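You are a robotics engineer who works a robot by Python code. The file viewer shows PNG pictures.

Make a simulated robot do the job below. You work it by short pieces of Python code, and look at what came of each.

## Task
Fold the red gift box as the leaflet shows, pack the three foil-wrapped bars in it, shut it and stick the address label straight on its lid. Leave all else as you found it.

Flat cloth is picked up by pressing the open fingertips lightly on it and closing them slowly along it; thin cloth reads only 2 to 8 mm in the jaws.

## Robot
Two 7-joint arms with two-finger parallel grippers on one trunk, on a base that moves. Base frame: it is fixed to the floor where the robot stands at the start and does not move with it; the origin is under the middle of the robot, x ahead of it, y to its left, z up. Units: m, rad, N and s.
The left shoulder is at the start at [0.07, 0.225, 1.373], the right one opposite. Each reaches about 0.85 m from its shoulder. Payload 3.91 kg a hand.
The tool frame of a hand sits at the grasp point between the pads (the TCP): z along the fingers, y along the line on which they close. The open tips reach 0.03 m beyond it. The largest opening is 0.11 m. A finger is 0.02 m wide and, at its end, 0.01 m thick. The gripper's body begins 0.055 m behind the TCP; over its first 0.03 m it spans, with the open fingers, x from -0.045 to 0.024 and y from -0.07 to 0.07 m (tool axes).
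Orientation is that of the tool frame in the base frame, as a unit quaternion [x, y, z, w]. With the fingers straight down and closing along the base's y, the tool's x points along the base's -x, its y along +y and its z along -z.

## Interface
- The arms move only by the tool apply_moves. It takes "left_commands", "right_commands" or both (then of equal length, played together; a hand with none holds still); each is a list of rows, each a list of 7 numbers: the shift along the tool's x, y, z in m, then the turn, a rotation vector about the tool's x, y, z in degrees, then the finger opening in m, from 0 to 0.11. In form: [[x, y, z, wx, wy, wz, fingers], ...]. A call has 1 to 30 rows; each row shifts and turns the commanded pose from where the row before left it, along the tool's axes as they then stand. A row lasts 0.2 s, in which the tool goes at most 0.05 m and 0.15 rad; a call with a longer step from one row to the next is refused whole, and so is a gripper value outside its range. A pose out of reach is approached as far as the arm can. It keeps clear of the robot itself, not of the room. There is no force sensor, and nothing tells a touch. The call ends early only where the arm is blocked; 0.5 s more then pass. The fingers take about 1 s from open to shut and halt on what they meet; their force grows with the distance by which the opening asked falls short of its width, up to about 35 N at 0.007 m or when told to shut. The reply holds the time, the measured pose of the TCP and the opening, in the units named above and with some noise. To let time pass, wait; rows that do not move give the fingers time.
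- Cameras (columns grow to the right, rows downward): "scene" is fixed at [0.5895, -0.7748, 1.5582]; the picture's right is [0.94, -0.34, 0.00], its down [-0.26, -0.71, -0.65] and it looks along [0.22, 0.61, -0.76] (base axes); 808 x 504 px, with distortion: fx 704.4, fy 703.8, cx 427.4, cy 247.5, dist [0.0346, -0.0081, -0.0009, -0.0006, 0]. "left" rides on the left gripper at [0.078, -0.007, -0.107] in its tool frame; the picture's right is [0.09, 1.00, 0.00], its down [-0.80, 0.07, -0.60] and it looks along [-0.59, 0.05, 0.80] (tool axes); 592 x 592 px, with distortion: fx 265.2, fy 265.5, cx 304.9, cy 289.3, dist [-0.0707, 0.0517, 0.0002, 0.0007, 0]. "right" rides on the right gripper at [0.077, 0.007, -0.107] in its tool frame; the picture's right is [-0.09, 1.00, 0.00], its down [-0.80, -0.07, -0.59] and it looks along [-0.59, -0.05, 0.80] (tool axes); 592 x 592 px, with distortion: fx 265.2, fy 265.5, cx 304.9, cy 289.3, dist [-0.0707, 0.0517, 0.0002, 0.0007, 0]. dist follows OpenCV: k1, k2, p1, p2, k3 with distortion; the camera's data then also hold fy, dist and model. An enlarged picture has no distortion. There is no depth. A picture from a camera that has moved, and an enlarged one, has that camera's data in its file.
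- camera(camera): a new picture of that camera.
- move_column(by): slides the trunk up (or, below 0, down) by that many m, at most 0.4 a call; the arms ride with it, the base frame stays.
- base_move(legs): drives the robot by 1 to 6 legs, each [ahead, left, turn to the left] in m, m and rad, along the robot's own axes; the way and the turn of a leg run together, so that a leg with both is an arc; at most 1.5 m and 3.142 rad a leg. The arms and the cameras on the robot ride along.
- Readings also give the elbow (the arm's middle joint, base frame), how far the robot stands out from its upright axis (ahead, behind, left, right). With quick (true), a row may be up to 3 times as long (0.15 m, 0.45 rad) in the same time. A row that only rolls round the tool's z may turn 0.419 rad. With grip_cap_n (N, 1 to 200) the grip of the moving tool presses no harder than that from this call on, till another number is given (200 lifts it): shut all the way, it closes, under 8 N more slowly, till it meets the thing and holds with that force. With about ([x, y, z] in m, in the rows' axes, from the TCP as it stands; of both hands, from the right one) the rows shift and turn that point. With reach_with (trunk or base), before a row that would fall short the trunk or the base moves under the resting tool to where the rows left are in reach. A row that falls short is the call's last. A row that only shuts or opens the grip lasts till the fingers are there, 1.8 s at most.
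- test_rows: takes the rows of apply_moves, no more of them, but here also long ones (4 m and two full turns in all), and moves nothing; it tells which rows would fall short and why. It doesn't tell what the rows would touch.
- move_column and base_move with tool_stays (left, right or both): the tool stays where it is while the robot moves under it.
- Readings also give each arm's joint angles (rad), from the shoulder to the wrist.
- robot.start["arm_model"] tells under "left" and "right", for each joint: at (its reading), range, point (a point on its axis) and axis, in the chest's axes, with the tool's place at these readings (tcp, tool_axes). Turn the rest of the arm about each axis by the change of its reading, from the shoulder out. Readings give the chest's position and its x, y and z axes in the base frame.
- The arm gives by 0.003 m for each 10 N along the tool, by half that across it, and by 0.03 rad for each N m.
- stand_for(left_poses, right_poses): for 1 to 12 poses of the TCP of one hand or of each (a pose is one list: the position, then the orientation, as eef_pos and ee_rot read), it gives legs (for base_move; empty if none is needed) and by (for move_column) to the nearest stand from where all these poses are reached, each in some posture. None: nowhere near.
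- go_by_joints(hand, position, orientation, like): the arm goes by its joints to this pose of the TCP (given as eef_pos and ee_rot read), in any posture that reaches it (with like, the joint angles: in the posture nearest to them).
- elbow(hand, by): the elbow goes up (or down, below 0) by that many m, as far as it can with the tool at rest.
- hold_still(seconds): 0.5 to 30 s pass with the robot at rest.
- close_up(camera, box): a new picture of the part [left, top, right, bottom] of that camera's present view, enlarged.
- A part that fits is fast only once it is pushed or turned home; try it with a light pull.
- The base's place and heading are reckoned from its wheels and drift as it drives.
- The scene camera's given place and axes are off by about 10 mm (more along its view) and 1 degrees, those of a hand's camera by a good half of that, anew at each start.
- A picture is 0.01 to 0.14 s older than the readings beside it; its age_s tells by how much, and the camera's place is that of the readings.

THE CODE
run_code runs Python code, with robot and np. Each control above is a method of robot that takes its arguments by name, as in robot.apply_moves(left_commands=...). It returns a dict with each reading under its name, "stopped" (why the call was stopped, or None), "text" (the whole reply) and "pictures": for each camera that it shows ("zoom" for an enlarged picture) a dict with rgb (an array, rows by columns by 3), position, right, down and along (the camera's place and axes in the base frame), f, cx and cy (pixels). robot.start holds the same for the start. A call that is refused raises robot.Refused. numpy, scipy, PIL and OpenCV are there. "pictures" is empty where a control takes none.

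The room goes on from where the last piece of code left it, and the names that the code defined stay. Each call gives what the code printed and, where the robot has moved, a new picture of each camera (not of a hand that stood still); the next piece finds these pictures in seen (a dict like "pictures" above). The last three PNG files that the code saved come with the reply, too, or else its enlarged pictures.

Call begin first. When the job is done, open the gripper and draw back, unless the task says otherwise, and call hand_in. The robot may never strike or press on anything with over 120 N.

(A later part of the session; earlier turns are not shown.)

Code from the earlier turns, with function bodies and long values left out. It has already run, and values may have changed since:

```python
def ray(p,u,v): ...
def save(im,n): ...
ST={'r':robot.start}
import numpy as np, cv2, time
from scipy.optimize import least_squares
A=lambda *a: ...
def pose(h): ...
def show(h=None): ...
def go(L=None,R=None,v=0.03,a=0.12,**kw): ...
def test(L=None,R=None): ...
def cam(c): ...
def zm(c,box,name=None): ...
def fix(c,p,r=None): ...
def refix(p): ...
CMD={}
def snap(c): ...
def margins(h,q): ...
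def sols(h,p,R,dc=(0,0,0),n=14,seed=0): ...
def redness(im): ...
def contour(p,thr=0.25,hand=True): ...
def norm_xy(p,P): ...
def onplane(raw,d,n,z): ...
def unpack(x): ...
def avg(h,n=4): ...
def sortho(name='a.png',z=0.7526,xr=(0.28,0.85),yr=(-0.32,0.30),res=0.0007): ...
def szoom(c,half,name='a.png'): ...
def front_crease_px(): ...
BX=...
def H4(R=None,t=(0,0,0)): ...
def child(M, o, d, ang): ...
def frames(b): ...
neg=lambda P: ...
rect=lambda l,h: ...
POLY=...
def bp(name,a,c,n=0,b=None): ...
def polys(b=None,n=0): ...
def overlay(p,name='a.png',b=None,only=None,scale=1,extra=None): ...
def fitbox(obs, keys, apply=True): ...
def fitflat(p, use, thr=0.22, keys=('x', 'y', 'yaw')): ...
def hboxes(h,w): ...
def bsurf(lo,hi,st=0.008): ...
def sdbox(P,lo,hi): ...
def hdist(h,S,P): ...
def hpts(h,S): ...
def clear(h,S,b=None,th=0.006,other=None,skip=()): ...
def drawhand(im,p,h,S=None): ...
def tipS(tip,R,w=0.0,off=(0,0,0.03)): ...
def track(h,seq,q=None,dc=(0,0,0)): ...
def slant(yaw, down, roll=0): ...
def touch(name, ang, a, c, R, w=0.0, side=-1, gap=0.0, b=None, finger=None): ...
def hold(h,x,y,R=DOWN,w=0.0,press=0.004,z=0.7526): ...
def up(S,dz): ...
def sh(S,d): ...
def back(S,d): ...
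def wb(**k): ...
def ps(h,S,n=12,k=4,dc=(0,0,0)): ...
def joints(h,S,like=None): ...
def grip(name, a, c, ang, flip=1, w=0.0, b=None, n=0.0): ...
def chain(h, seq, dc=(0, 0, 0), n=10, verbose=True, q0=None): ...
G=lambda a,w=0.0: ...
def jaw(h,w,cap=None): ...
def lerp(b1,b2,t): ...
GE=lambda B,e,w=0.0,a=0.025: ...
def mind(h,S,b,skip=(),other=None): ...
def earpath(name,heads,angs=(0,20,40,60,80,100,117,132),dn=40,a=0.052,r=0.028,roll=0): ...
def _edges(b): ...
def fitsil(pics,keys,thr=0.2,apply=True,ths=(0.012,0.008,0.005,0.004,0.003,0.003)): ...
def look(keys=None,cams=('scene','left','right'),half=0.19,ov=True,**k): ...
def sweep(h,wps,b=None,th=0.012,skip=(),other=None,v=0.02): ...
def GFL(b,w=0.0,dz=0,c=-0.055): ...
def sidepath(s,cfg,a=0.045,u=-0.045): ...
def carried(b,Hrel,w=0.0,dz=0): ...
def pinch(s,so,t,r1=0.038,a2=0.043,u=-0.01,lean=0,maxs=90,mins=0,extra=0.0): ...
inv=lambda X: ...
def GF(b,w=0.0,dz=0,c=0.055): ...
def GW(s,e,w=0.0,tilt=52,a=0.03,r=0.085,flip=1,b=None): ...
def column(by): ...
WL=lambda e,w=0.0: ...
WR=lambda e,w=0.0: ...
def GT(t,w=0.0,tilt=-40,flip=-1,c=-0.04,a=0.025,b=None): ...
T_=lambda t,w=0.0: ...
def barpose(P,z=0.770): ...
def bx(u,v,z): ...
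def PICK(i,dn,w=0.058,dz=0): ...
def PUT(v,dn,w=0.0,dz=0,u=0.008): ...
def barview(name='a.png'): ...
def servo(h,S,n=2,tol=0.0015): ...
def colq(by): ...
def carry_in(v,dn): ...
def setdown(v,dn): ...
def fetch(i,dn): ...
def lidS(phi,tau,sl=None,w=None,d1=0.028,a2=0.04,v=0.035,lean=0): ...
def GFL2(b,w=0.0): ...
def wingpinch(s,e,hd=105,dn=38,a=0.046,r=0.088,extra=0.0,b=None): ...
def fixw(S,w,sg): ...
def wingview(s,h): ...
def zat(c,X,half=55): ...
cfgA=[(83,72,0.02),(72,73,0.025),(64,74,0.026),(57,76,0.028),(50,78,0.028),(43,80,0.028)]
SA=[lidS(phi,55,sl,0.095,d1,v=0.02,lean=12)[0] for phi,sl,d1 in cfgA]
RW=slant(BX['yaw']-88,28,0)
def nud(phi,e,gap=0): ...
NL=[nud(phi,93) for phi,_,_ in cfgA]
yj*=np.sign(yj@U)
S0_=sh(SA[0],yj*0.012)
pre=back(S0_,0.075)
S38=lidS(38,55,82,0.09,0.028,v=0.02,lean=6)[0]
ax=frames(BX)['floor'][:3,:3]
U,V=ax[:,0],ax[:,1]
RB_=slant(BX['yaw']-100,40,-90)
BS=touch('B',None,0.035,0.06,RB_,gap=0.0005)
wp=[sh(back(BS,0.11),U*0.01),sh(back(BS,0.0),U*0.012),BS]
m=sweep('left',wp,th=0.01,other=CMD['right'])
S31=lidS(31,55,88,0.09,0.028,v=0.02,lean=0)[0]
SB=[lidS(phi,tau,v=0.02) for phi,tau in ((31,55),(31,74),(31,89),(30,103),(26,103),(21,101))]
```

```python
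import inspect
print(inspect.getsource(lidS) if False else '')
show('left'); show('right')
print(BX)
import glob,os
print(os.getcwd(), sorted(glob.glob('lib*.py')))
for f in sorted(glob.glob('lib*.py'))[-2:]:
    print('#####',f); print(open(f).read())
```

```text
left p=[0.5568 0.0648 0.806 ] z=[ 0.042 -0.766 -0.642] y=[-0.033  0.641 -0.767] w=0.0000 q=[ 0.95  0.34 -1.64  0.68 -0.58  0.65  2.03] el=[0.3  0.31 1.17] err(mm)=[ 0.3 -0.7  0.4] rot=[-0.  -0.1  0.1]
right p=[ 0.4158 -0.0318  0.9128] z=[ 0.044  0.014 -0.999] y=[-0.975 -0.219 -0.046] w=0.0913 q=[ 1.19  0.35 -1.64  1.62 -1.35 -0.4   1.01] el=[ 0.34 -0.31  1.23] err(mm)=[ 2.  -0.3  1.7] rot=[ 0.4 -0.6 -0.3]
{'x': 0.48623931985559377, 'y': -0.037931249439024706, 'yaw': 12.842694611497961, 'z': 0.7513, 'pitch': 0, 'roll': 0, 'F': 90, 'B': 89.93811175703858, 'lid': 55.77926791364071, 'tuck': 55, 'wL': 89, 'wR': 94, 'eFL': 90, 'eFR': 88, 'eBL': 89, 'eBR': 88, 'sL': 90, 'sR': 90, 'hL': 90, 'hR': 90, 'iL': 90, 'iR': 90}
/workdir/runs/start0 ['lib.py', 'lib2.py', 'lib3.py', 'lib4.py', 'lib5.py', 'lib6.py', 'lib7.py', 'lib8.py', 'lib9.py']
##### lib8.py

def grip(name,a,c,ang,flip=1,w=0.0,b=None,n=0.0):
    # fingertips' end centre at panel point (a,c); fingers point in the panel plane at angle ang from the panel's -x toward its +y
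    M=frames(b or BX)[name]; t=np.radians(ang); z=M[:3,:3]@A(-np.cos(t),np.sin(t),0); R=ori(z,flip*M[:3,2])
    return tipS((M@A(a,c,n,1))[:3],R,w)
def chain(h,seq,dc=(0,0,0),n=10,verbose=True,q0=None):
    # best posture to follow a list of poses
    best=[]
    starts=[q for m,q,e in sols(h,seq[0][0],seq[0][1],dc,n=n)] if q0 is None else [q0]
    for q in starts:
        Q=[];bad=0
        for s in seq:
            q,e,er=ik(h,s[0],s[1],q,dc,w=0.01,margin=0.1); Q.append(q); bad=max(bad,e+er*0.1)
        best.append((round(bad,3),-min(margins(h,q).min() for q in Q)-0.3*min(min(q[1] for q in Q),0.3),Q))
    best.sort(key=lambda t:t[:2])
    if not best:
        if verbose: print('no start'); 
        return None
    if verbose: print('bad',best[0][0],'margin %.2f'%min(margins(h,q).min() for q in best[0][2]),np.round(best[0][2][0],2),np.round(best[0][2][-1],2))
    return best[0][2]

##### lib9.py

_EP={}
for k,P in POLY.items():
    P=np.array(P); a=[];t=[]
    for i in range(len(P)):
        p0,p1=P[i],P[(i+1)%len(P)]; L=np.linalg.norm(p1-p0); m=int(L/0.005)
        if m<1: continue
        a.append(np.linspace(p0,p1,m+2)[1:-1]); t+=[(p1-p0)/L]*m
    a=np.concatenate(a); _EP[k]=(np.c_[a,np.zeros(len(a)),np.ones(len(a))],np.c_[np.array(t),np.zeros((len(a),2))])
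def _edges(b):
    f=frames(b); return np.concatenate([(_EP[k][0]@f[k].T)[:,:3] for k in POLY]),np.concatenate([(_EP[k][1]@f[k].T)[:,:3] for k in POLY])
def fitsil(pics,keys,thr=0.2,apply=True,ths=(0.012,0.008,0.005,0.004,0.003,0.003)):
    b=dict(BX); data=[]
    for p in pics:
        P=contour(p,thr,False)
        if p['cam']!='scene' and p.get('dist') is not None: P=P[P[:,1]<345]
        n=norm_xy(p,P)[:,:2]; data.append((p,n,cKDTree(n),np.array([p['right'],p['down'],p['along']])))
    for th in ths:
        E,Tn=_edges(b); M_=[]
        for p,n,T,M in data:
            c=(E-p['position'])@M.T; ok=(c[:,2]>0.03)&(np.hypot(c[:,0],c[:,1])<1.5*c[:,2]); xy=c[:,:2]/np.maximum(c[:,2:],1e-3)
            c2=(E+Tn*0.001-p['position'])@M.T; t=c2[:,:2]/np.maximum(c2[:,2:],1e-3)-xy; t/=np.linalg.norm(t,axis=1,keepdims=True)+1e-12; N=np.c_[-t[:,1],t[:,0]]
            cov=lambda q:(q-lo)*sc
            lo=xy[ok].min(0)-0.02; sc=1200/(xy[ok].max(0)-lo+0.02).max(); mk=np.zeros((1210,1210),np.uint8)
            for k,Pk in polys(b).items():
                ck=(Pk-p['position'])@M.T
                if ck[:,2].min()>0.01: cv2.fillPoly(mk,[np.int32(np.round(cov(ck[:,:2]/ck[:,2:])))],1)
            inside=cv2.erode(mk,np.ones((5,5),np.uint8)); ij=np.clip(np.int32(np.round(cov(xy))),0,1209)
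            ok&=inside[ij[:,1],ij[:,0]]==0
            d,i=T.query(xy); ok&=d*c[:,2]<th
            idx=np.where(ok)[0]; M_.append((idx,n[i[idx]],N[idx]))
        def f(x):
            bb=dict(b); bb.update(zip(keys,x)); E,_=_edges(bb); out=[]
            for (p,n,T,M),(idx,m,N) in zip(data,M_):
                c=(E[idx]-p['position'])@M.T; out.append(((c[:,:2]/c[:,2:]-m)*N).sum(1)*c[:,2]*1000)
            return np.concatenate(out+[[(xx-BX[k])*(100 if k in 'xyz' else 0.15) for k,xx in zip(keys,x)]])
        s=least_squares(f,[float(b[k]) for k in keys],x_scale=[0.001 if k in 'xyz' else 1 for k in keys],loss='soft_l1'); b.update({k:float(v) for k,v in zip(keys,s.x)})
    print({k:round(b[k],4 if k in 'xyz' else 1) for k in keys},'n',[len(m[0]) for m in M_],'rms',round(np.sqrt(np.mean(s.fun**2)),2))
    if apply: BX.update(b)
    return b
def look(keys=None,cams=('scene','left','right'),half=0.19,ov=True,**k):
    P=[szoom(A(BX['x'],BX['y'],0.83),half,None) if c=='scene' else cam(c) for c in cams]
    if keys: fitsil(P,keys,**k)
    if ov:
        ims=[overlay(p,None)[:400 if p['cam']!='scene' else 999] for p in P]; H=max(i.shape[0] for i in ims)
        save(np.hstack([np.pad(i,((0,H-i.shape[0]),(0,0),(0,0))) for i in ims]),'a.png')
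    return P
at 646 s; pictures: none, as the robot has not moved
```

```python
p=szoom(bx(-0.04,0.0,0.09),0.16,'s.png')
p2=cam('right'); save(p2['rgb'],'r.png')
p3=cam('left'); save(p3['rgb'],'l.png')
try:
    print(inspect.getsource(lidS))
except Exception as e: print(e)
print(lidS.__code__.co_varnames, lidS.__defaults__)
```

```text
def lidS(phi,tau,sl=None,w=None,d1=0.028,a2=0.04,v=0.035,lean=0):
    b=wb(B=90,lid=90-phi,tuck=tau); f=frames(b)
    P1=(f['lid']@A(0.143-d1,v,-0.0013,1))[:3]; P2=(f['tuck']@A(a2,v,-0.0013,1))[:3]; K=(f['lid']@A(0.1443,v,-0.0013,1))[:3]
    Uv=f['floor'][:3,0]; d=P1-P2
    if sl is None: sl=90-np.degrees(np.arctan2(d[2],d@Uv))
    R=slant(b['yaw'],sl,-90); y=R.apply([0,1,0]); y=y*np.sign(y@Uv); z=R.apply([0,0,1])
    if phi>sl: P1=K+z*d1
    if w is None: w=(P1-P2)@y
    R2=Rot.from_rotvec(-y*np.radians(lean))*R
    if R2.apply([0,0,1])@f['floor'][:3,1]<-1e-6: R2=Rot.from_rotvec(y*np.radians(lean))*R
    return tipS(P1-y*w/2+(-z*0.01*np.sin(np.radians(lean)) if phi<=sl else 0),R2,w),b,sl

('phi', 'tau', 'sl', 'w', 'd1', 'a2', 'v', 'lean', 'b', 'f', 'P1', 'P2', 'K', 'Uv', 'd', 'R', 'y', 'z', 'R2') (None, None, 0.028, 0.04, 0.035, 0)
at 646 s; pictures: s.png, r.png, l.png
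```

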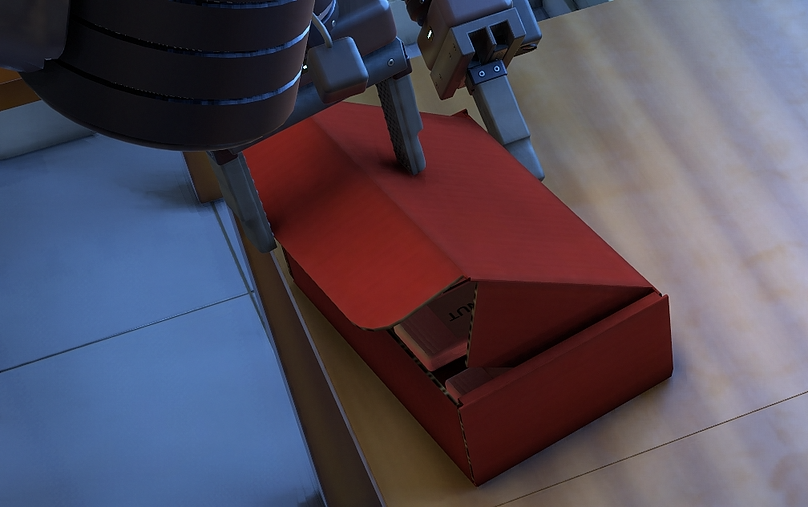

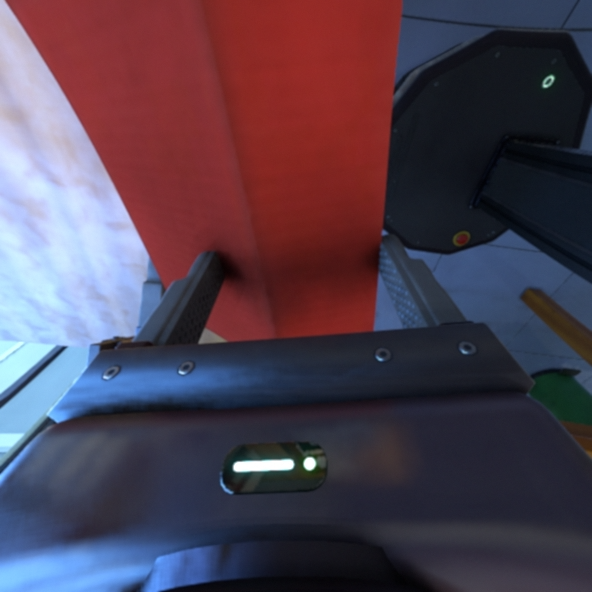

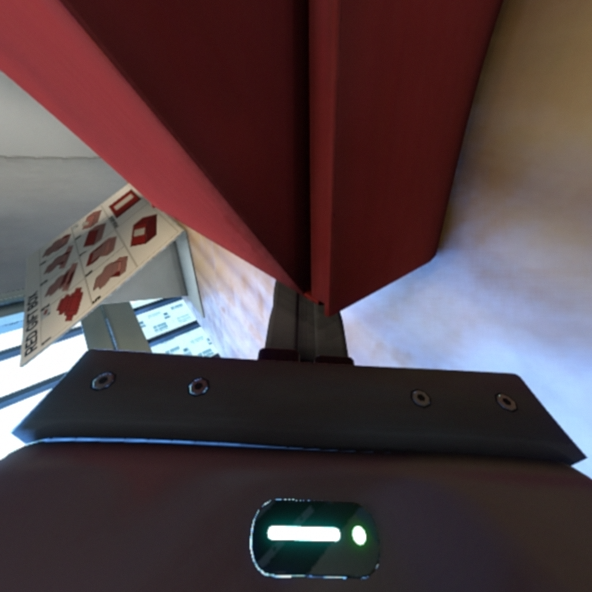

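```python
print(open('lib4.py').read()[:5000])
print(POLY['tuck'],POLY['lid'],POLY['wR'],POLY['F'])
im=overlay(p,None); save(im,'a.png')
im=overlay(p2,None); drawhand(im,p2,'right'); save(im,'b.png')
S=list(pose('right'))+[0.0913]
print(clear('right',S))
```

```text
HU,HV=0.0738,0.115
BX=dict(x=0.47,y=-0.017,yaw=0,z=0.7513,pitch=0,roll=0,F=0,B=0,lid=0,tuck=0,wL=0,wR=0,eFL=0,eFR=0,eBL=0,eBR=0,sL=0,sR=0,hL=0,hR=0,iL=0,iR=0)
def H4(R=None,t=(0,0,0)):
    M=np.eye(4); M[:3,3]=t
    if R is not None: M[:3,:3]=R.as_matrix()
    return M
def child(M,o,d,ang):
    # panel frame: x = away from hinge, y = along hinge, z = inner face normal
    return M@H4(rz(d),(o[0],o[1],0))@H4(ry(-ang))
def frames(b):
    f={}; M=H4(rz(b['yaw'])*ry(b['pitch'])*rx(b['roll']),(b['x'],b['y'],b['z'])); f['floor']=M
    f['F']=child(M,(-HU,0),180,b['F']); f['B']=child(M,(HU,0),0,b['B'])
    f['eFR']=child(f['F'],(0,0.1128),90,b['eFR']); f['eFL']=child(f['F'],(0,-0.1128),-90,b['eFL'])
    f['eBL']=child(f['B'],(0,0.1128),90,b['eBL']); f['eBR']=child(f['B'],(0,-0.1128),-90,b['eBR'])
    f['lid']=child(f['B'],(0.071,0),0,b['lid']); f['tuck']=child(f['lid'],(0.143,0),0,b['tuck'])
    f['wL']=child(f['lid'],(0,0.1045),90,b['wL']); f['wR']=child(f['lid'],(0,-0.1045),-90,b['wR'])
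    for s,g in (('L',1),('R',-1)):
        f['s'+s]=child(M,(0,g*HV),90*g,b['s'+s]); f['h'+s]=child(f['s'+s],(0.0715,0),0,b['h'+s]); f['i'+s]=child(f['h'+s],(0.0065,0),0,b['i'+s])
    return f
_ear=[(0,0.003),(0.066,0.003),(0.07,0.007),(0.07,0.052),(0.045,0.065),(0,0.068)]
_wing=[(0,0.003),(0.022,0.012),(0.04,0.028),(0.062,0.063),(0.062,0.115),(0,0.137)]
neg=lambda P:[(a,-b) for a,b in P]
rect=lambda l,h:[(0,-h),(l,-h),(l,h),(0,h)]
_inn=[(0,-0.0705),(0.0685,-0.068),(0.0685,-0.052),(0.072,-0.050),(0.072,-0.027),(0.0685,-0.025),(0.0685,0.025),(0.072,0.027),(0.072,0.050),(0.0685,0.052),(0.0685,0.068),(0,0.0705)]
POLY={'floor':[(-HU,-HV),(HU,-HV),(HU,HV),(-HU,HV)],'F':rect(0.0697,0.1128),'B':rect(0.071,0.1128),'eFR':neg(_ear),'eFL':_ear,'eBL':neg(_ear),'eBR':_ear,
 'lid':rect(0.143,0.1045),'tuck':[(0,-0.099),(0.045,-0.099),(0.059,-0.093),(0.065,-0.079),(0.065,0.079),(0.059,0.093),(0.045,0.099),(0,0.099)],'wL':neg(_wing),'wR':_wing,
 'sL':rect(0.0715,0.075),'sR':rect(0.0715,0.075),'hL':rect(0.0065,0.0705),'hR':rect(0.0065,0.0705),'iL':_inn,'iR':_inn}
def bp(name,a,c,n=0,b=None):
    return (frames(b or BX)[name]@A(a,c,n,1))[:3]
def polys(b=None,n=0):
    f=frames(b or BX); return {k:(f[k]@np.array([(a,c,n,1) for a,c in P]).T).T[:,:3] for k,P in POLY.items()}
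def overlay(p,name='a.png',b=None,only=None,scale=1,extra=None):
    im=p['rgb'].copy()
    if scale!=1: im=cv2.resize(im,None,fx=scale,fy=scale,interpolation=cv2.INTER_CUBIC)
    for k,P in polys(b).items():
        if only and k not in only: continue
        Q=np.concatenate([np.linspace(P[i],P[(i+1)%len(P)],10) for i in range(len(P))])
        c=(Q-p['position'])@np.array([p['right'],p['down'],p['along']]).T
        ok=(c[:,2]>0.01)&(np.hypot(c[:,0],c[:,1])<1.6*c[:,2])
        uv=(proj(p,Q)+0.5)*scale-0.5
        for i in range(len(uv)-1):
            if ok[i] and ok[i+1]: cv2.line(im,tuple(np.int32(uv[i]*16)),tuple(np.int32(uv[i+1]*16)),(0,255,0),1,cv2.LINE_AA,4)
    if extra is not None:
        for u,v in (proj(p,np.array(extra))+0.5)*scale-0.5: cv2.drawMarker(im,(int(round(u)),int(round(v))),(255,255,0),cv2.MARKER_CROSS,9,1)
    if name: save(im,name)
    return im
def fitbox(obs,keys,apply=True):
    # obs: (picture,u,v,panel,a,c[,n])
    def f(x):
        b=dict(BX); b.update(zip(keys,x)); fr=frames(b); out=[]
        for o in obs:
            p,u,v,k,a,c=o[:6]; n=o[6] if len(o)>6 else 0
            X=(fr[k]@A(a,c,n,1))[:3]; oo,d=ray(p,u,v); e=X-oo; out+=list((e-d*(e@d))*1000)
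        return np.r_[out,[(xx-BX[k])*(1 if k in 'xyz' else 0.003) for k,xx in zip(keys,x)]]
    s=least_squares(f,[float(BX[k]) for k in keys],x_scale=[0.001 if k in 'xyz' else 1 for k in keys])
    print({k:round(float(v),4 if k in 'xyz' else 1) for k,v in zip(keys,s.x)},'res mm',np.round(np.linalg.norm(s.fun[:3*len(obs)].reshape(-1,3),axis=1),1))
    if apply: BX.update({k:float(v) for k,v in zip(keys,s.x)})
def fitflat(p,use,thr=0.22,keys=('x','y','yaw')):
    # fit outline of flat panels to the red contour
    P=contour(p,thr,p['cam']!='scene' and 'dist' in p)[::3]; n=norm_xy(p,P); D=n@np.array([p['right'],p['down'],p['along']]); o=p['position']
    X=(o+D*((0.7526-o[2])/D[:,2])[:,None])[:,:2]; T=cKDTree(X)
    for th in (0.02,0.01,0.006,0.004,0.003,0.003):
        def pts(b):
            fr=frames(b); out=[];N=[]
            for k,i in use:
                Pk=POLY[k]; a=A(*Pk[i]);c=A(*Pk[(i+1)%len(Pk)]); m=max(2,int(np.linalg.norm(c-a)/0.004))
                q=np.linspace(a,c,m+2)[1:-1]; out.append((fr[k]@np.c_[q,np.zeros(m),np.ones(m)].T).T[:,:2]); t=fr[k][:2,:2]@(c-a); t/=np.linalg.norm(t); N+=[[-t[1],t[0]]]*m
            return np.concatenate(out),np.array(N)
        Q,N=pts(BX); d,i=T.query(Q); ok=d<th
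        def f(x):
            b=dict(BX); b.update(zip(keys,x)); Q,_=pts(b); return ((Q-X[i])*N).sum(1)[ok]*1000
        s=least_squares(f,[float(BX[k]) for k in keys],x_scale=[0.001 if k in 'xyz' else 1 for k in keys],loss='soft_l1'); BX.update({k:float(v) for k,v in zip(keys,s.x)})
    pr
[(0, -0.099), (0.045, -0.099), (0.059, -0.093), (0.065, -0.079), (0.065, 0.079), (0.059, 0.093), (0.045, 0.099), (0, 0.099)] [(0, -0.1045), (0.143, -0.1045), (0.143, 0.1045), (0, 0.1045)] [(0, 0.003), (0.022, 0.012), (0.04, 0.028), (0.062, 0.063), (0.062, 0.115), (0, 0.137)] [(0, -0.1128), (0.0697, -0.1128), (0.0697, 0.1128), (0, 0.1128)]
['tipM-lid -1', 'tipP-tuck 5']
at 646 s; pictures: a.png, b.png
```

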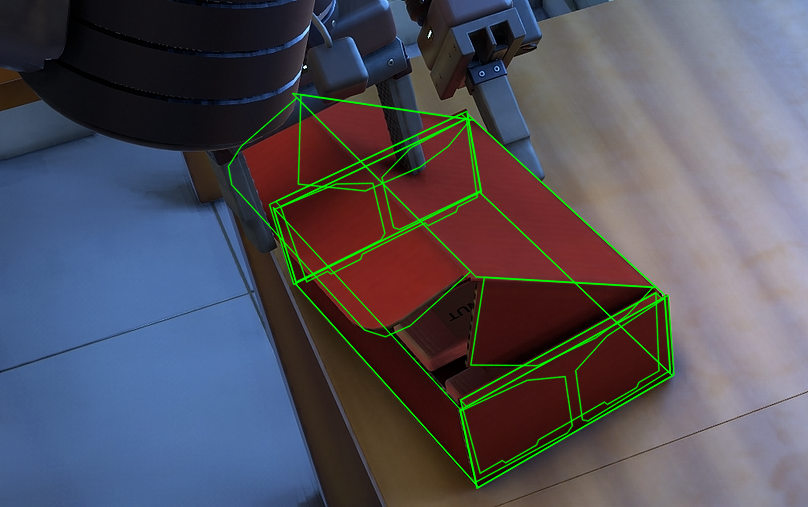

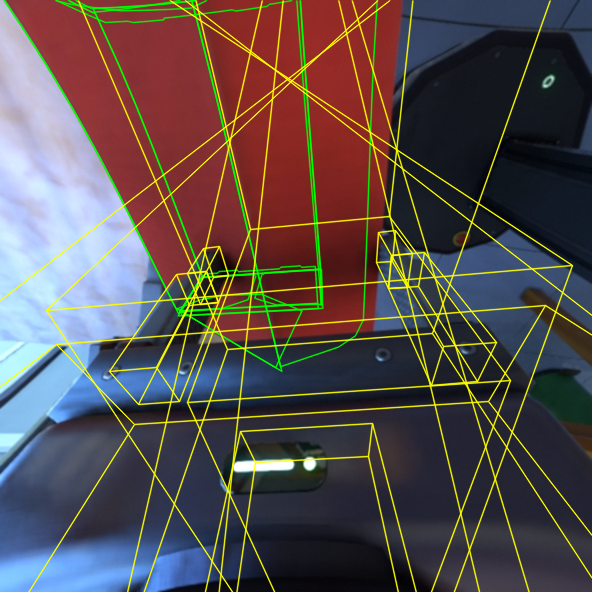

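```python
def fitlines(obs,keys,apply=False,b0=None):
    # obs: (pic,u,v,panel,(a0,c0),(a1,c1),n)
    b0=dict(b0 or BX)
    def f(x):
        b=dict(b0); b.update(zip(keys,x)); fr=frames(b); out=[]
        for p,u,v,k,P0,P1,n in obs:
            X0=(fr[k]@A(*P0,n,1))[:3]; X1=(fr[k]@A(*P1,n,1))[:3]; o,d=ray(p,u,v)
            N=np.cross(X1-X0,d); N/=np.linalg.norm(N); out.append((X0-o)@N*1000)
        return np.r_[out,[(xx-b0[k])*(200 if k in 'xyz' else 0.03) for k,xx in zip(keys,x)]]
    s=least_squares(f,[float(b0[k]) for k in keys],x_scale=[0.001 if k in 'xyz' else 1 for k in keys])
    print({k:round(float(v),4 if k in 'xyz' else 1) for k,v in zip(keys,s.x)},np.round(s.fun[:len(obs)],1))
    b0.update({k:float(v) for k,v in zip(keys,s.x)})
    if apply: BX.update(b0)
    return b0
FE=('tuck',(0.065,-0.05),(0.065,0.05),-0.0013); CR=('lid',(0.1435,-0.05),(0.1435,0.05),-0.0013); HG=('lid',(0.0,-0.05),(0.0,0.05),-0.0013)
obs=[(p2,402,3,*FE),(p2,390,150,*FE),(p2,383,225,*FE),(p2,375,328,*FE),(p2,250,200,*CR),(p2,274,328,*CR),(p,468,277,*CR),(p,381,187,*CR),(p,322,281,*FE),(p,352,316,*FE),(p,248,170,*FE),(p,600,234,*HG),(p,500,142,*HG)]
b=fitlines(obs,['lid','tuck','B'])
im=overlay(p,None,b,only=['lid','tuck','F','B']); save(im,'a.png')
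im=overlay(p2,None,b,only=['lid','tuck','F','B']);  save(im,'b.png')
S=list(pose('right'))+[0.0913]
print(clear('right',S,b))
f=frames(b)
for g in (1,-1):
    for yy in (0.0457,0.0557):
        X=S[0]+S[1].apply([0,g*yy,0.03]); print(g,yy,np.round(np.linalg.inv(f['tuck'])@np.r_[X,1],4),np.round(np.linalg.inv(f['lid'])@np.r_[X,1],4))
```

```text
{'lid': 59.8, 'tuck': 26.4, 'B': 88.2} [ 1.7  1.2  1.8  1.7 -2.7 -0.3 -1.1 -0.1 -3.2 -4.   8.6 -2.2 -2. ]
['tipM-lid 1', 'tipP-tuck 1']
1 0.0457 [0.0643 0.0219 0.0237 1.    ] [0.19   0.0219 0.0498 1.    ]
1 0.0557 [0.0742 0.022  0.0252 1.    ] [0.1983 0.022  0.0555 1.    ]
-1 0.0457 [-0.0262  0.0216  0.0106  1.    ] [ 0.1148  0.0216 -0.0022  1.    ]
-1 0.0557 [-0.0361  0.0216  0.0092  1.    ] [ 0.1066  0.0216 -0.0078  1.    ]
at 646 s; pictures: a.png, b.png
```

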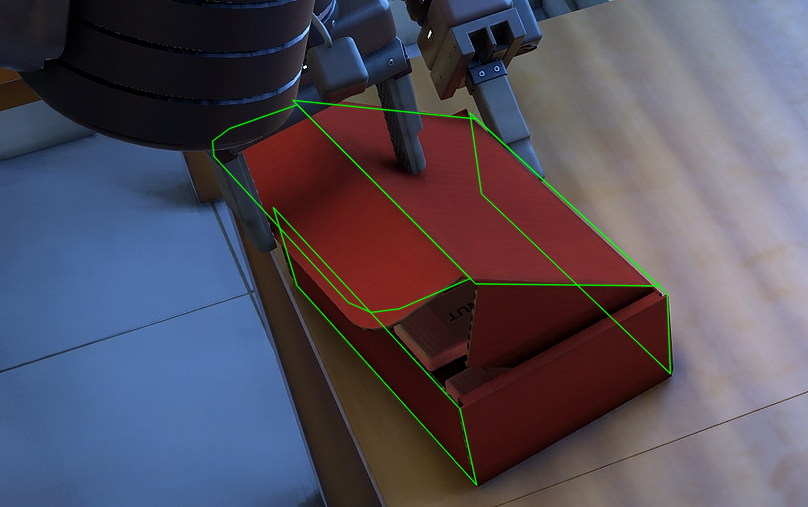

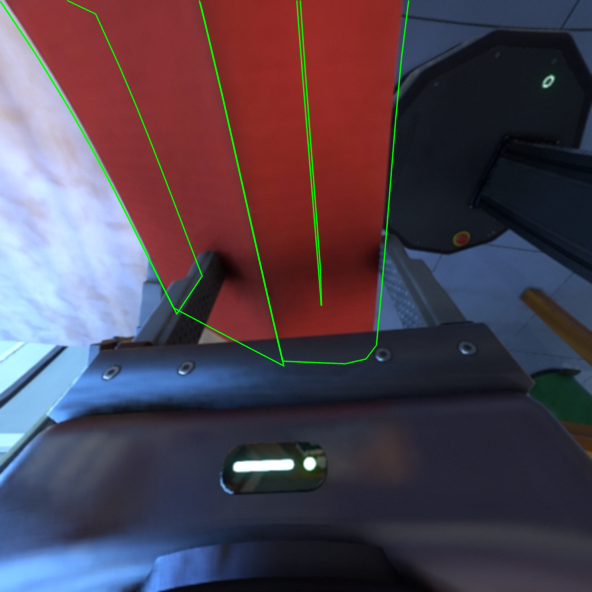

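```python
pz=szoom(bp('tuck',0.03,-0.04),0.075,'s.png')
im=overlay(pz,None,only=['lid','tuck','F','wR']); drawhand(im,pz,'right'); save(im,'a.png')
pr=zm('right',[150,130,450,430],'r.png')
```

```text
at 646 s; pictures: s.png, a.png, r.png
```

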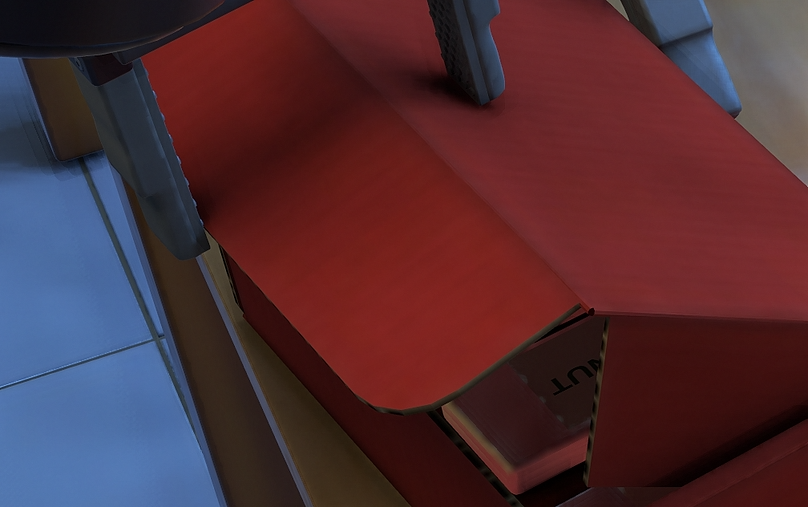

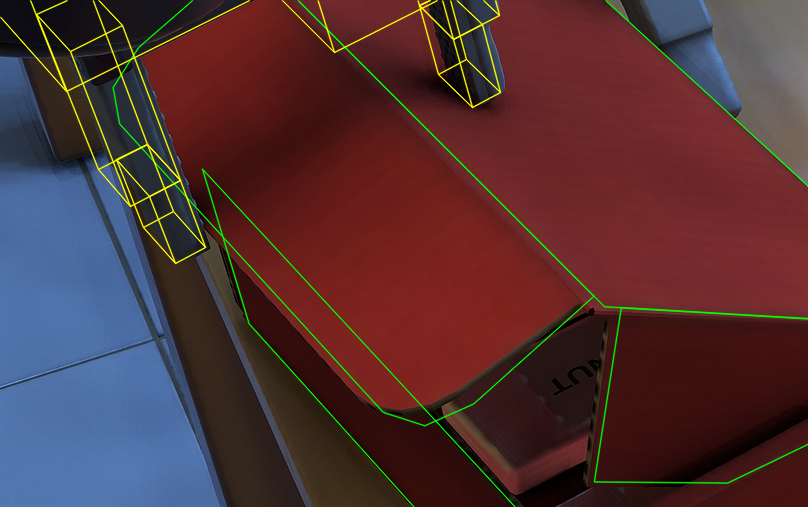

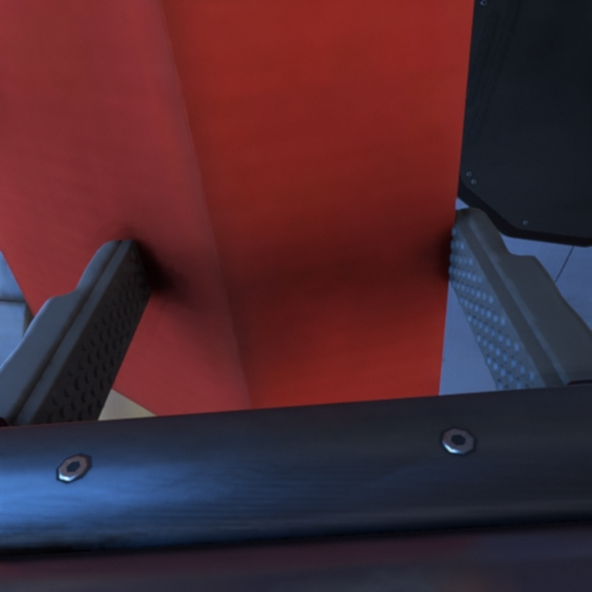

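```python
Mf=frames(BX)['floor']; Mi=np.linalg.inv(Mf)
def tobox(X): return (Mi@np.r_[X,1])[:3]
def cutv(p,u,v,vv):
    o,d=ray(p,u,v); o=tobox(o); d=Mi[:3,:3]@d; return o+d*(vv-o[1])/d[1]
for uv,vv in [((592,310),-0.1045),((808,318),-0.1045),((700,314),-0.1045),((581,303),-0.099),((520,348),-0.099),((460,390),-0.099),((438,404),-0.098),((400,411),-0.093),((365,400),-0.079),((605,320),-0.1045),((588,485),-0.1045)]:
    print(uv,np.round(cutv(pz,*uv,vv),4))
S=list(pose('right'))+[0.0913]
for g in (1,-1):
    for yy in (0.0457,0.0557):
        print(g,yy,np.round(tobox(S[0]+S[1].apply([0,g*yy,0.03])),4))
print('right cam edge ray');
for uv in [(402,3),(390,150),(383,225),(375,328)]:
    o,d=ray(p2,*uv); o=tobox(o); d=Mi[:3,:3]@d
    print([np.round(o+d*(z-o[2])/d[2],4) for z in (0.125,0.135)])
print('crease')
for uv in [(250,200),(274,328)]:
    o,d=ray(p2,*uv); o=tobox(o); d=Mi[:3,:3]@d
    print([np.round(o+d*(z-o[2])/d[2],4) for z in (0.145,0.155)])
```

```text
(592, 310) [-0.0482 -0.1045  0.1525]
(808, 318) [ 0.0198 -0.1045  0.1081]
(700, 314) [-0.0153 -0.1045  0.131 ]
(581, 303) [-0.0485 -0.099   0.1513]
(520, 348) [-0.0692 -0.099   0.1466]
(460, 390) [-0.0892 -0.099   0.1428]
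(438, 404) [-0.0961 -0.098   0.1409]
(400, 411) [-0.1053 -0.093   0.1402]
(365, 400) [-0.1092 -0.079   0.136 ]
(605, 320) [-0.0449 -0.1045  0.1467]
(588, 485) [-0.06   -0.1045  0.0895]
1 0.0457 [-0.1116  0.0219  0.1294]
1 0.0557 [-0.1215  0.022   0.1289]
-1 0.0457 [-0.0203  0.0216  0.1337]
-1 0.0557 [-0.0103  0.0216  0.1341]
right cam edge ray
[array([-0.115, -0.078,  0.125]), array([-0.1127, -0.0763,  0.135 ])]
[array([-0.1157, -0.0294,  0.125 ]), array([-0.1133, -0.0311,  0.135 ])]
[array([-0.115 ,  0.0098,  0.125 ]), array([-0.1126,  0.0054,  0.135 ])]
[array([-0.1151,  0.0922,  0.125 ]), array([-0.1127,  0.082 ,  0.135 ])]
crease
[array([-0.047, -0.017,  0.145]), array([-0.0497, -0.02  ,  0.155 ])]
[array([-0.0444,  0.0674,  0.145 ]), array([-0.0473,  0.0577,  0.155 ])]
at 646 s; pictures: none, as the robot has not moved
```

```python
BX['lid']=56.7; BX['tuck']=47
U=Mf[:3,0]; V=Mf[:3,1]
def farS(P1,sl,w):
    R=slant(BX['yaw'],sl,-90); y=R.apply([0,1,0]); y=y*np.sign(y@U)
    return tipS(P1-y*w/2,R,w)
C=CMD['right']; P1=C[0]+C[1].apply([0,-C[2]/2,0.03]); print(np.round(tobox(P1),4))
W=[farS(P1,88,0.102),farS(P1,93,0.102),farS(P1,98,0.102)]
for s in W+[farS(P1,98,0.07)]: print(clear('right',s,other=CMD['left']), np.round(tobox(s[0]+s[1].apply([0,s[2]/2,0.03])),4))
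test(R=W+[farS(P1,98,0.07)])
```

```text
[-0.0232  0.0225  0.1313]
['tipM-lid -2'] [-0.1251  0.0225  0.1278]
['tipM-lid -2'] [-0.125   0.0225  0.1367]
['tipM-lid -2'] [-0.1242  0.0225  0.1455]
['tipM-lid -2', 'tipP-tuck 2'] [-0.0925  0.0225  0.1411]
every row is in reach
at 646 s; pictures: scene
```

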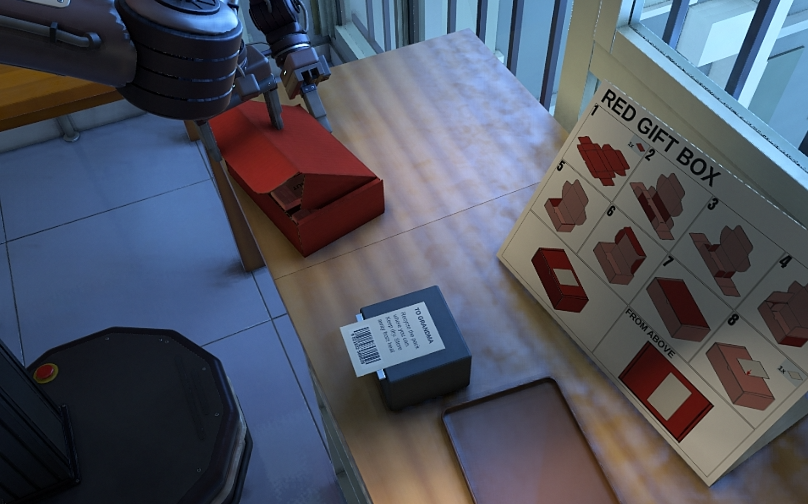

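```python
go(R=W+[farS(P1,100,0.102)],v=0.01,a=0.05)
show('right')
pz=szoom(bp('tuck',0.03,-0.02),0.09,'s.png')
S=list(pose('right'))+[ST['r']['right_gripper_width']]
for g in (1,-1): print(np.round(tobox(S[0]+S[1].apply([0,g*S[2]/2,0.03])),4))
```

```text
right p=[ 0.4142 -0.0324  0.9209] z=[-0.164 -0.038 -0.986] y=[-0.961 -0.218  0.169] w=0.1017 q=[ 1.35  0.24 -1.78  1.46 -1.37 -0.05  1.  ] el=[ 0.36 -0.28  1.27] err(mm)=[-0.5 -1.3 -0.1] rot=[ 0.  -0.3 -0. ]
[-0.1242  0.0214  0.1486]
[-0.0239  0.0213  0.1315]
at 647 s; pictures: scene, right, s.png
```

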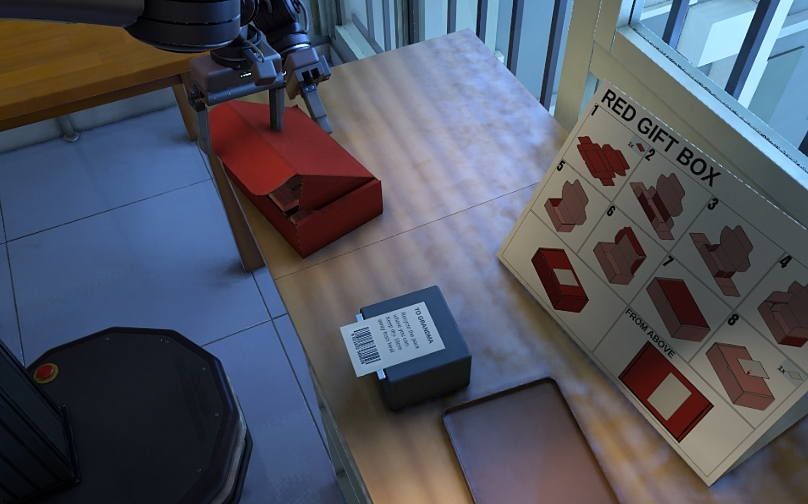

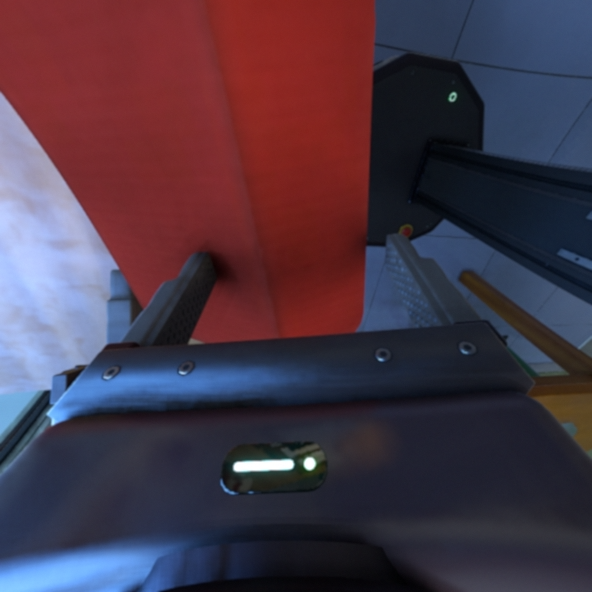

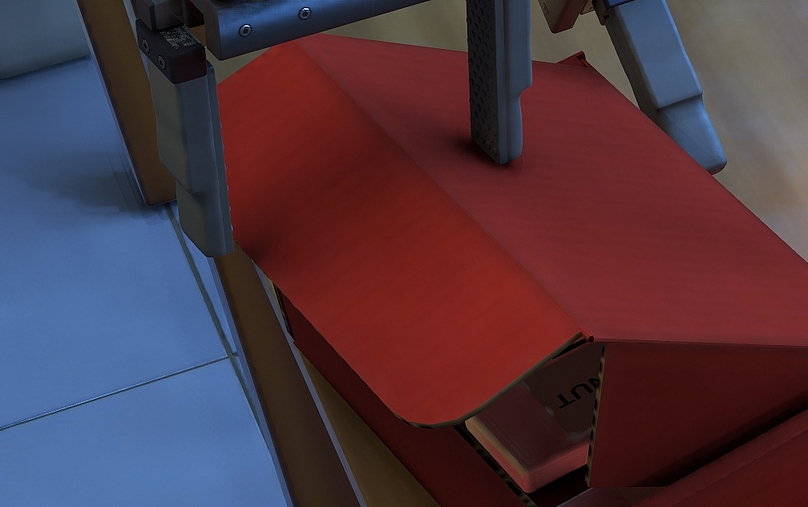

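```python
p=szoom(bx(-0.04,0.0,0.09),0.16,'s.png')
im=overlay(p,None,only=['lid','tuck','F','B','sR','hR']); save(im,'a.png')
pl=cam('left'); save(overlay(pl,None,only=['lid','sL','B','hL']),'l.png')
```

```text
at 647 s; pictures: s.png, a.png, l.png
```

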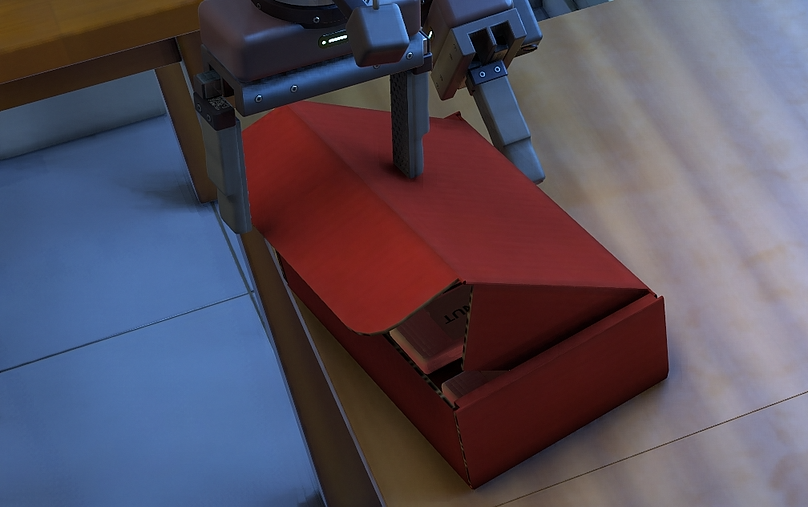

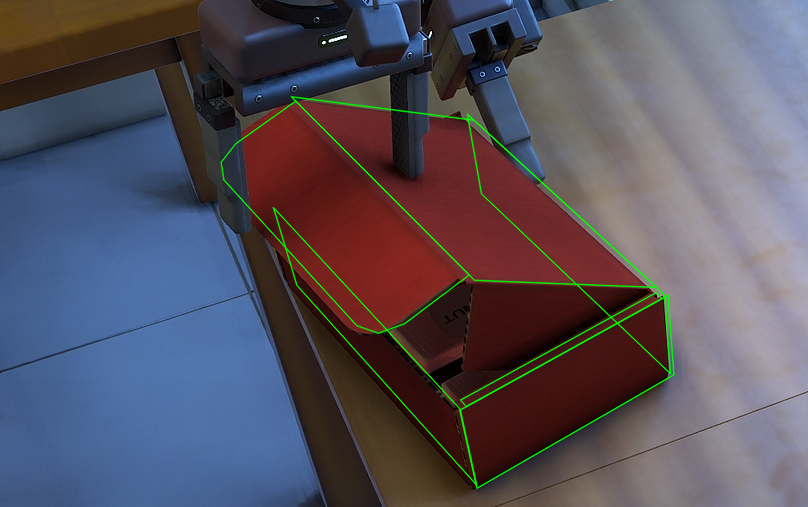

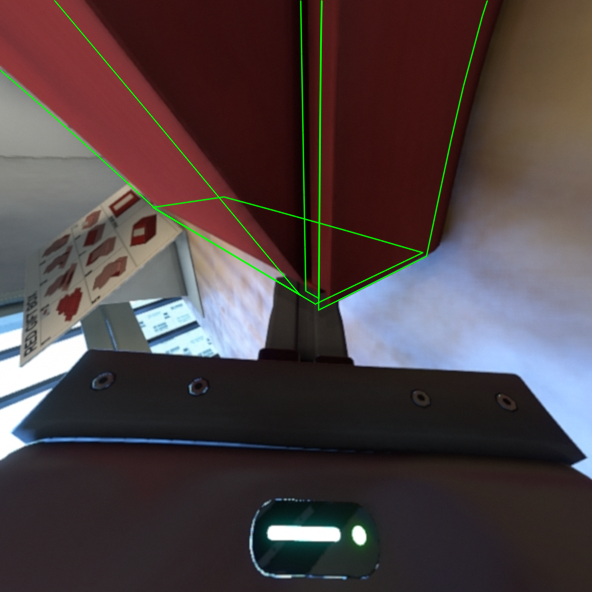

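```python
BX['x']-=0.003*U[0]; BX['y']-=0.003*U[1]; BX['lid']=57.3
Mf=frames(BX)['floor']; Mi=np.linalg.inv(Mf)
print('P1',np.round(tobox(P1),4))
SB=[lidS(ph,ta,v=0.022,d1=0.030) for ph,ta in [(32.5,55),(32.5,74),(32,89),(31,104),(26,105),(21,102)]]
for s,b,sl in SB:
    print(round(sl,1),round(s[2],4),[np.round(tobox(s[0]+s[1].apply([0,g*s[2]/2,0.03])),4) for g in (1,-1)],clear('right',s,b,other=CMD['left']))
```

```text
P1 [-0.0202  0.0225  0.1313]
90.8 0.0635 [array([-0.0843,  0.022 ,  0.1337]), array([-0.0208,  0.022 ,  0.1328])] ['tipM-lid 1', 'tipP-tuck -0']
79.5 0.0578 [array([-0.0776,  0.022 ,  0.1223]), array([-0.0208,  0.022 ,  0.1328])] ['tipM-lid 1', 'tipP-tuck 0']
69.8 0.0522 [array([-0.0703,  0.022 ,  0.1139]), array([-0.0213,  0.022 ,  0.132 ])] ['tipM-lid 1', 'tipP-tuck -0']
59.1 0.0458 [array([-0.0617,  0.022 ,  0.1068]), array([-0.0224,  0.022 ,  0.1303])] ['tipM-lid 1', 'tipP-tuck -0']
53.4 0.0454 [array([-0.0636,  0.022 ,  0.0947]), array([-0.0272,  0.022 ,  0.1217])] ['tipM-lid 1', 'tipP-tuck 0']
50.4 0.0467 [array([-0.0672,  0.022 ,  0.0829]), array([-0.0312,  0.022 ,  0.1127])] ['tipP-F 6', 'tipM-lid 1', 'tipP-tuck 0']
at 647 s; pictures: none, as the robot has not moved
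```

```python
go(R=farS(P1,100,0.078),v=0.004,a=0.05)
go(R=farS(P1,97,0.070),v=0.004,a=0.05)
go(R=SB[0][0],v=0.01,a=0.06)
go(R=SB[1][0],v=0.02,a=0.1)
show('right')
BX.update(lid=57.5,tuck=74)
p=szoom(bx(-0.04,0.0,0.09),0.14,'s.png')
im=overlay(p,None,only=['lid','tuck','F','B','sR','hR']); save(im,'a.png')
```

```text
right p=[ 0.4241 -0.0287  0.9091] z=[ 0.174  0.04  -0.984] y=[-0.96  -0.217 -0.179] w=0.0581 q=[ 1.43  0.32 -1.97  1.73 -1.07 -0.37  1.14] el=[ 0.36 -0.3   1.29] err(mm)=[-1.1  0.6  0.7] rot=[ 0.   0.2 -0.1]
at 651 s; pictures: scene, right, s.png, a.png
```

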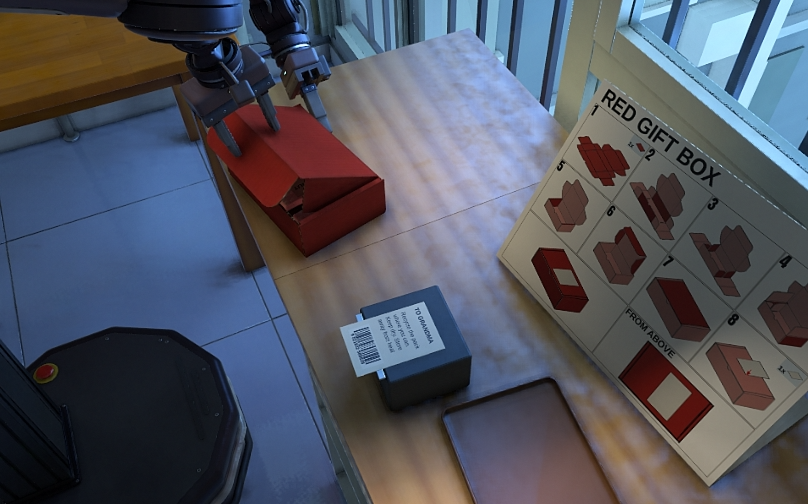

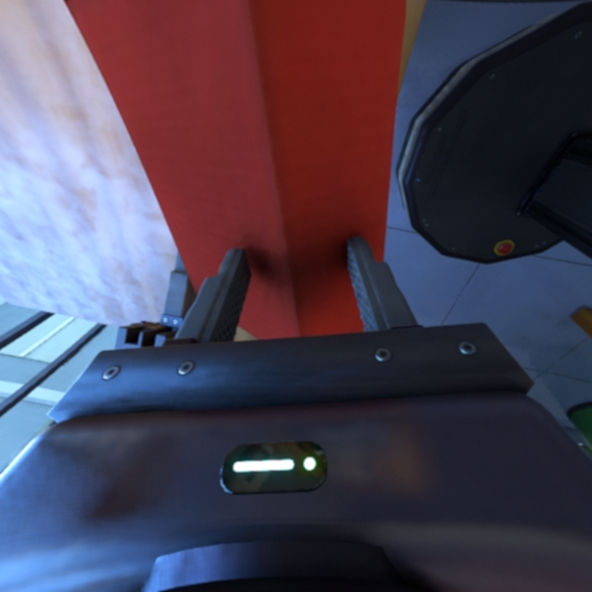

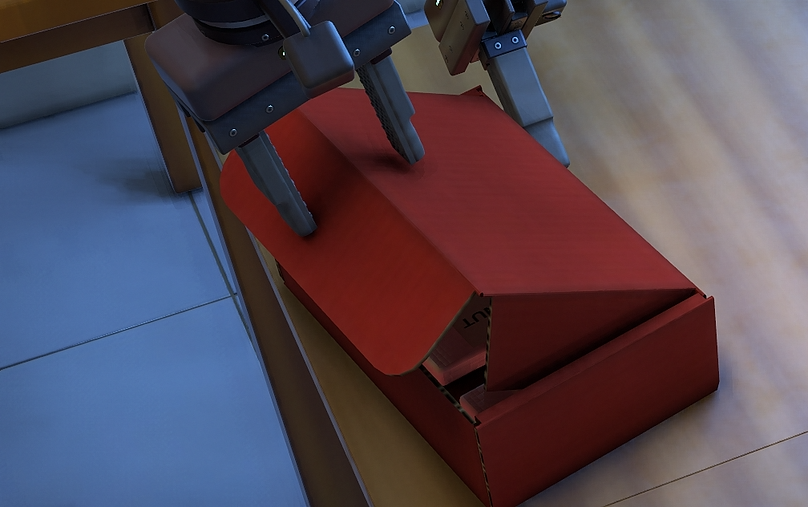

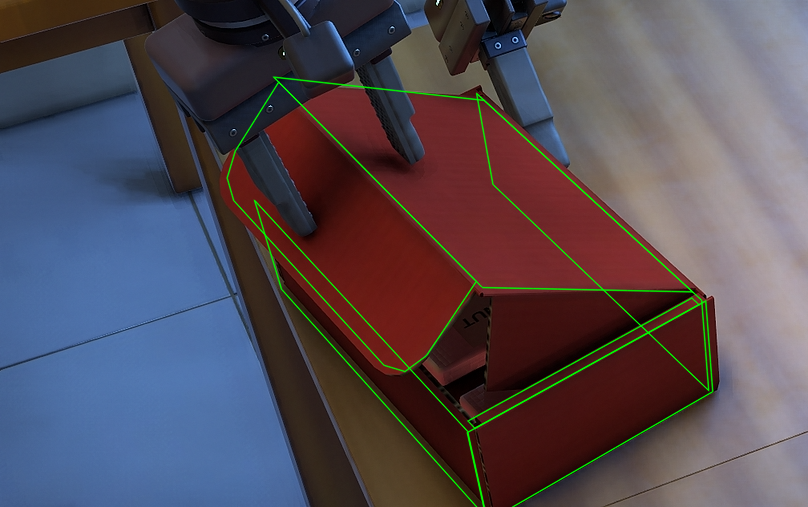

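```python
BX['x']+=0.0035*U[0]; BX['y']+=0.0035*U[1]
Mf=frames(BX)['floor']; Mi=np.linalg.inv(Mf)
pz=szoom(bx(-0.04,-0.08,0.09),0.085,'s.png')
im=overlay(pz,None,only=['lid','tuck','F','B','sR','hR']); save(im,'a.png')
```

```text
at 651 s; pictures: s.png, a.png
```

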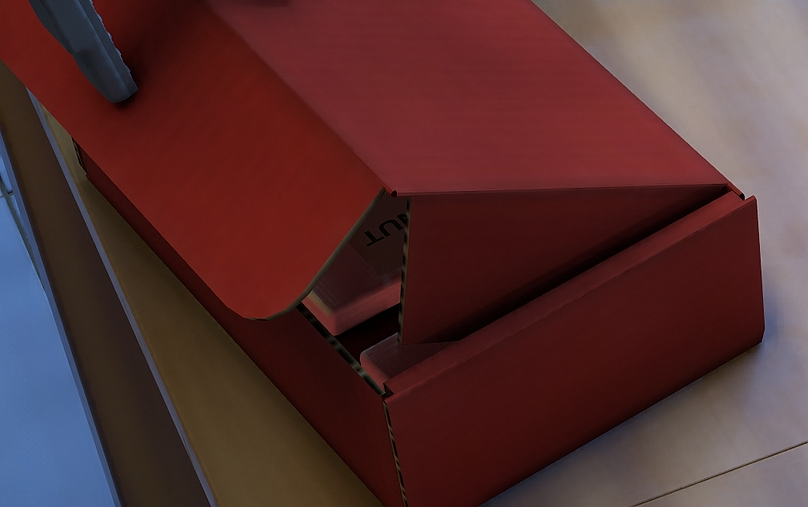

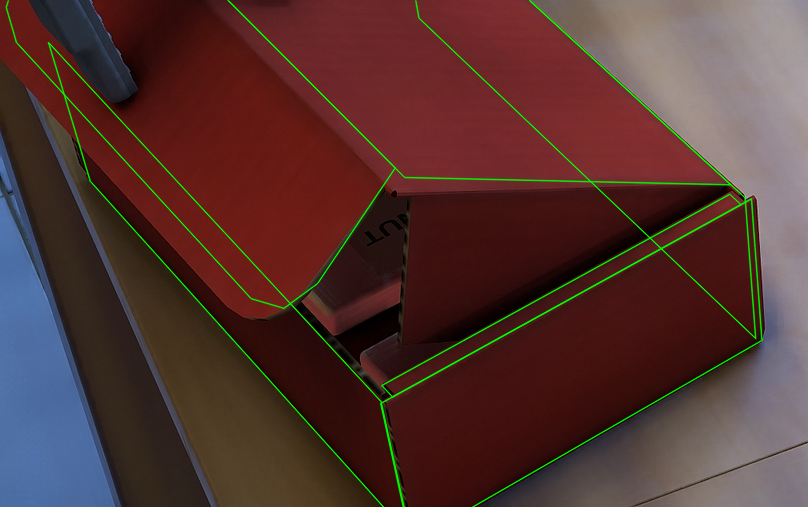

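```python
def prof(pz,K,T1,vT=-0.099):
    k=cutv(pz,*K,-0.1045); t=cutv(pz,*T1,vT)
    phi=np.degrees(np.arctan2(k[2]-0.0723,0.0738-k[0])); dn=np.degrees(np.arctan2(k[2]-t[2],k[0]-t[0]))
    print('K',np.round(k,4),'T',np.round(t,4),'phi %.1f len %.4f tuckdown %.1f tau %.1f'%(phi,np.hypot(k[2]-0.0723,0.0738-k[0]),dn,phi+dn))
prof(pz,(393,191),(310,285))
print(np.round(cutv(pz,384,188,-0.099),4),np.round(cutv(pz,243,316,-0.079),4),np.round(cutv(pz,384,401,-0.1128),4))
S=list(pose('right'))+[ST['r']['right_gripper_width']]
for g in (1,-1): print(np.round(tobox(S[0]+S[1].apply([0,g*S[2]/2,0.03])),4))
```

```text
K [-0.0513 -0.1045  0.1448] T [-0.0829 -0.099   0.119 ] phi 30.1 len 0.1446 tuckdown 39.3 tau 69.4
[-0.0516 -0.099   0.1422] [-0.0994 -0.079   0.0994] [-0.0727 -0.1128  0.069 ]
[-0.0823  0.0229  0.1231]
[-0.0251  0.0228  0.1335]
at 651 s; pictures: none, as the robot has not moved
```

```python
s,b,sl=lidS(31.5,90,v=0.022,d1=0.028,a2=0.038)
print(sl,s[2],[np.round(tobox(s[0]+s[1].apply([0,g*s[2]/2,0.03])),4) for g in (1,-1)])
go(R=s,v=0.02,a=0.1); show('right')
BX.update(lid=58.5,tuck=90)
pz=szoom(bx(-0.04,-0.08,0.09),0.085,'s.png')
im=overlay(pz,None,only=['lid','tuck','F','B','sR','hR']); save(im,'a.png')
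```

```text
68.20626265353921 0.049020199917993015 [array([-0.0691,  0.022 ,  0.114 ]), array([-0.0236,  0.022 ,  0.1322])]
right p=[ 0.4242 -0.0305  0.9035] z=[ 0.357  0.083 -0.931] y=[-0.908 -0.203 -0.366] w=0.0494 q=[ 1.42  0.36 -2.05  1.83 -0.93 -0.62  1.15] el=[ 0.35 -0.31  1.28] err(mm)=[-1.6 -1.4  1.2] rot=[ 0.1  0.3 -0.2]
at 652 s; pictures: scene, right, s.png, a.png
```

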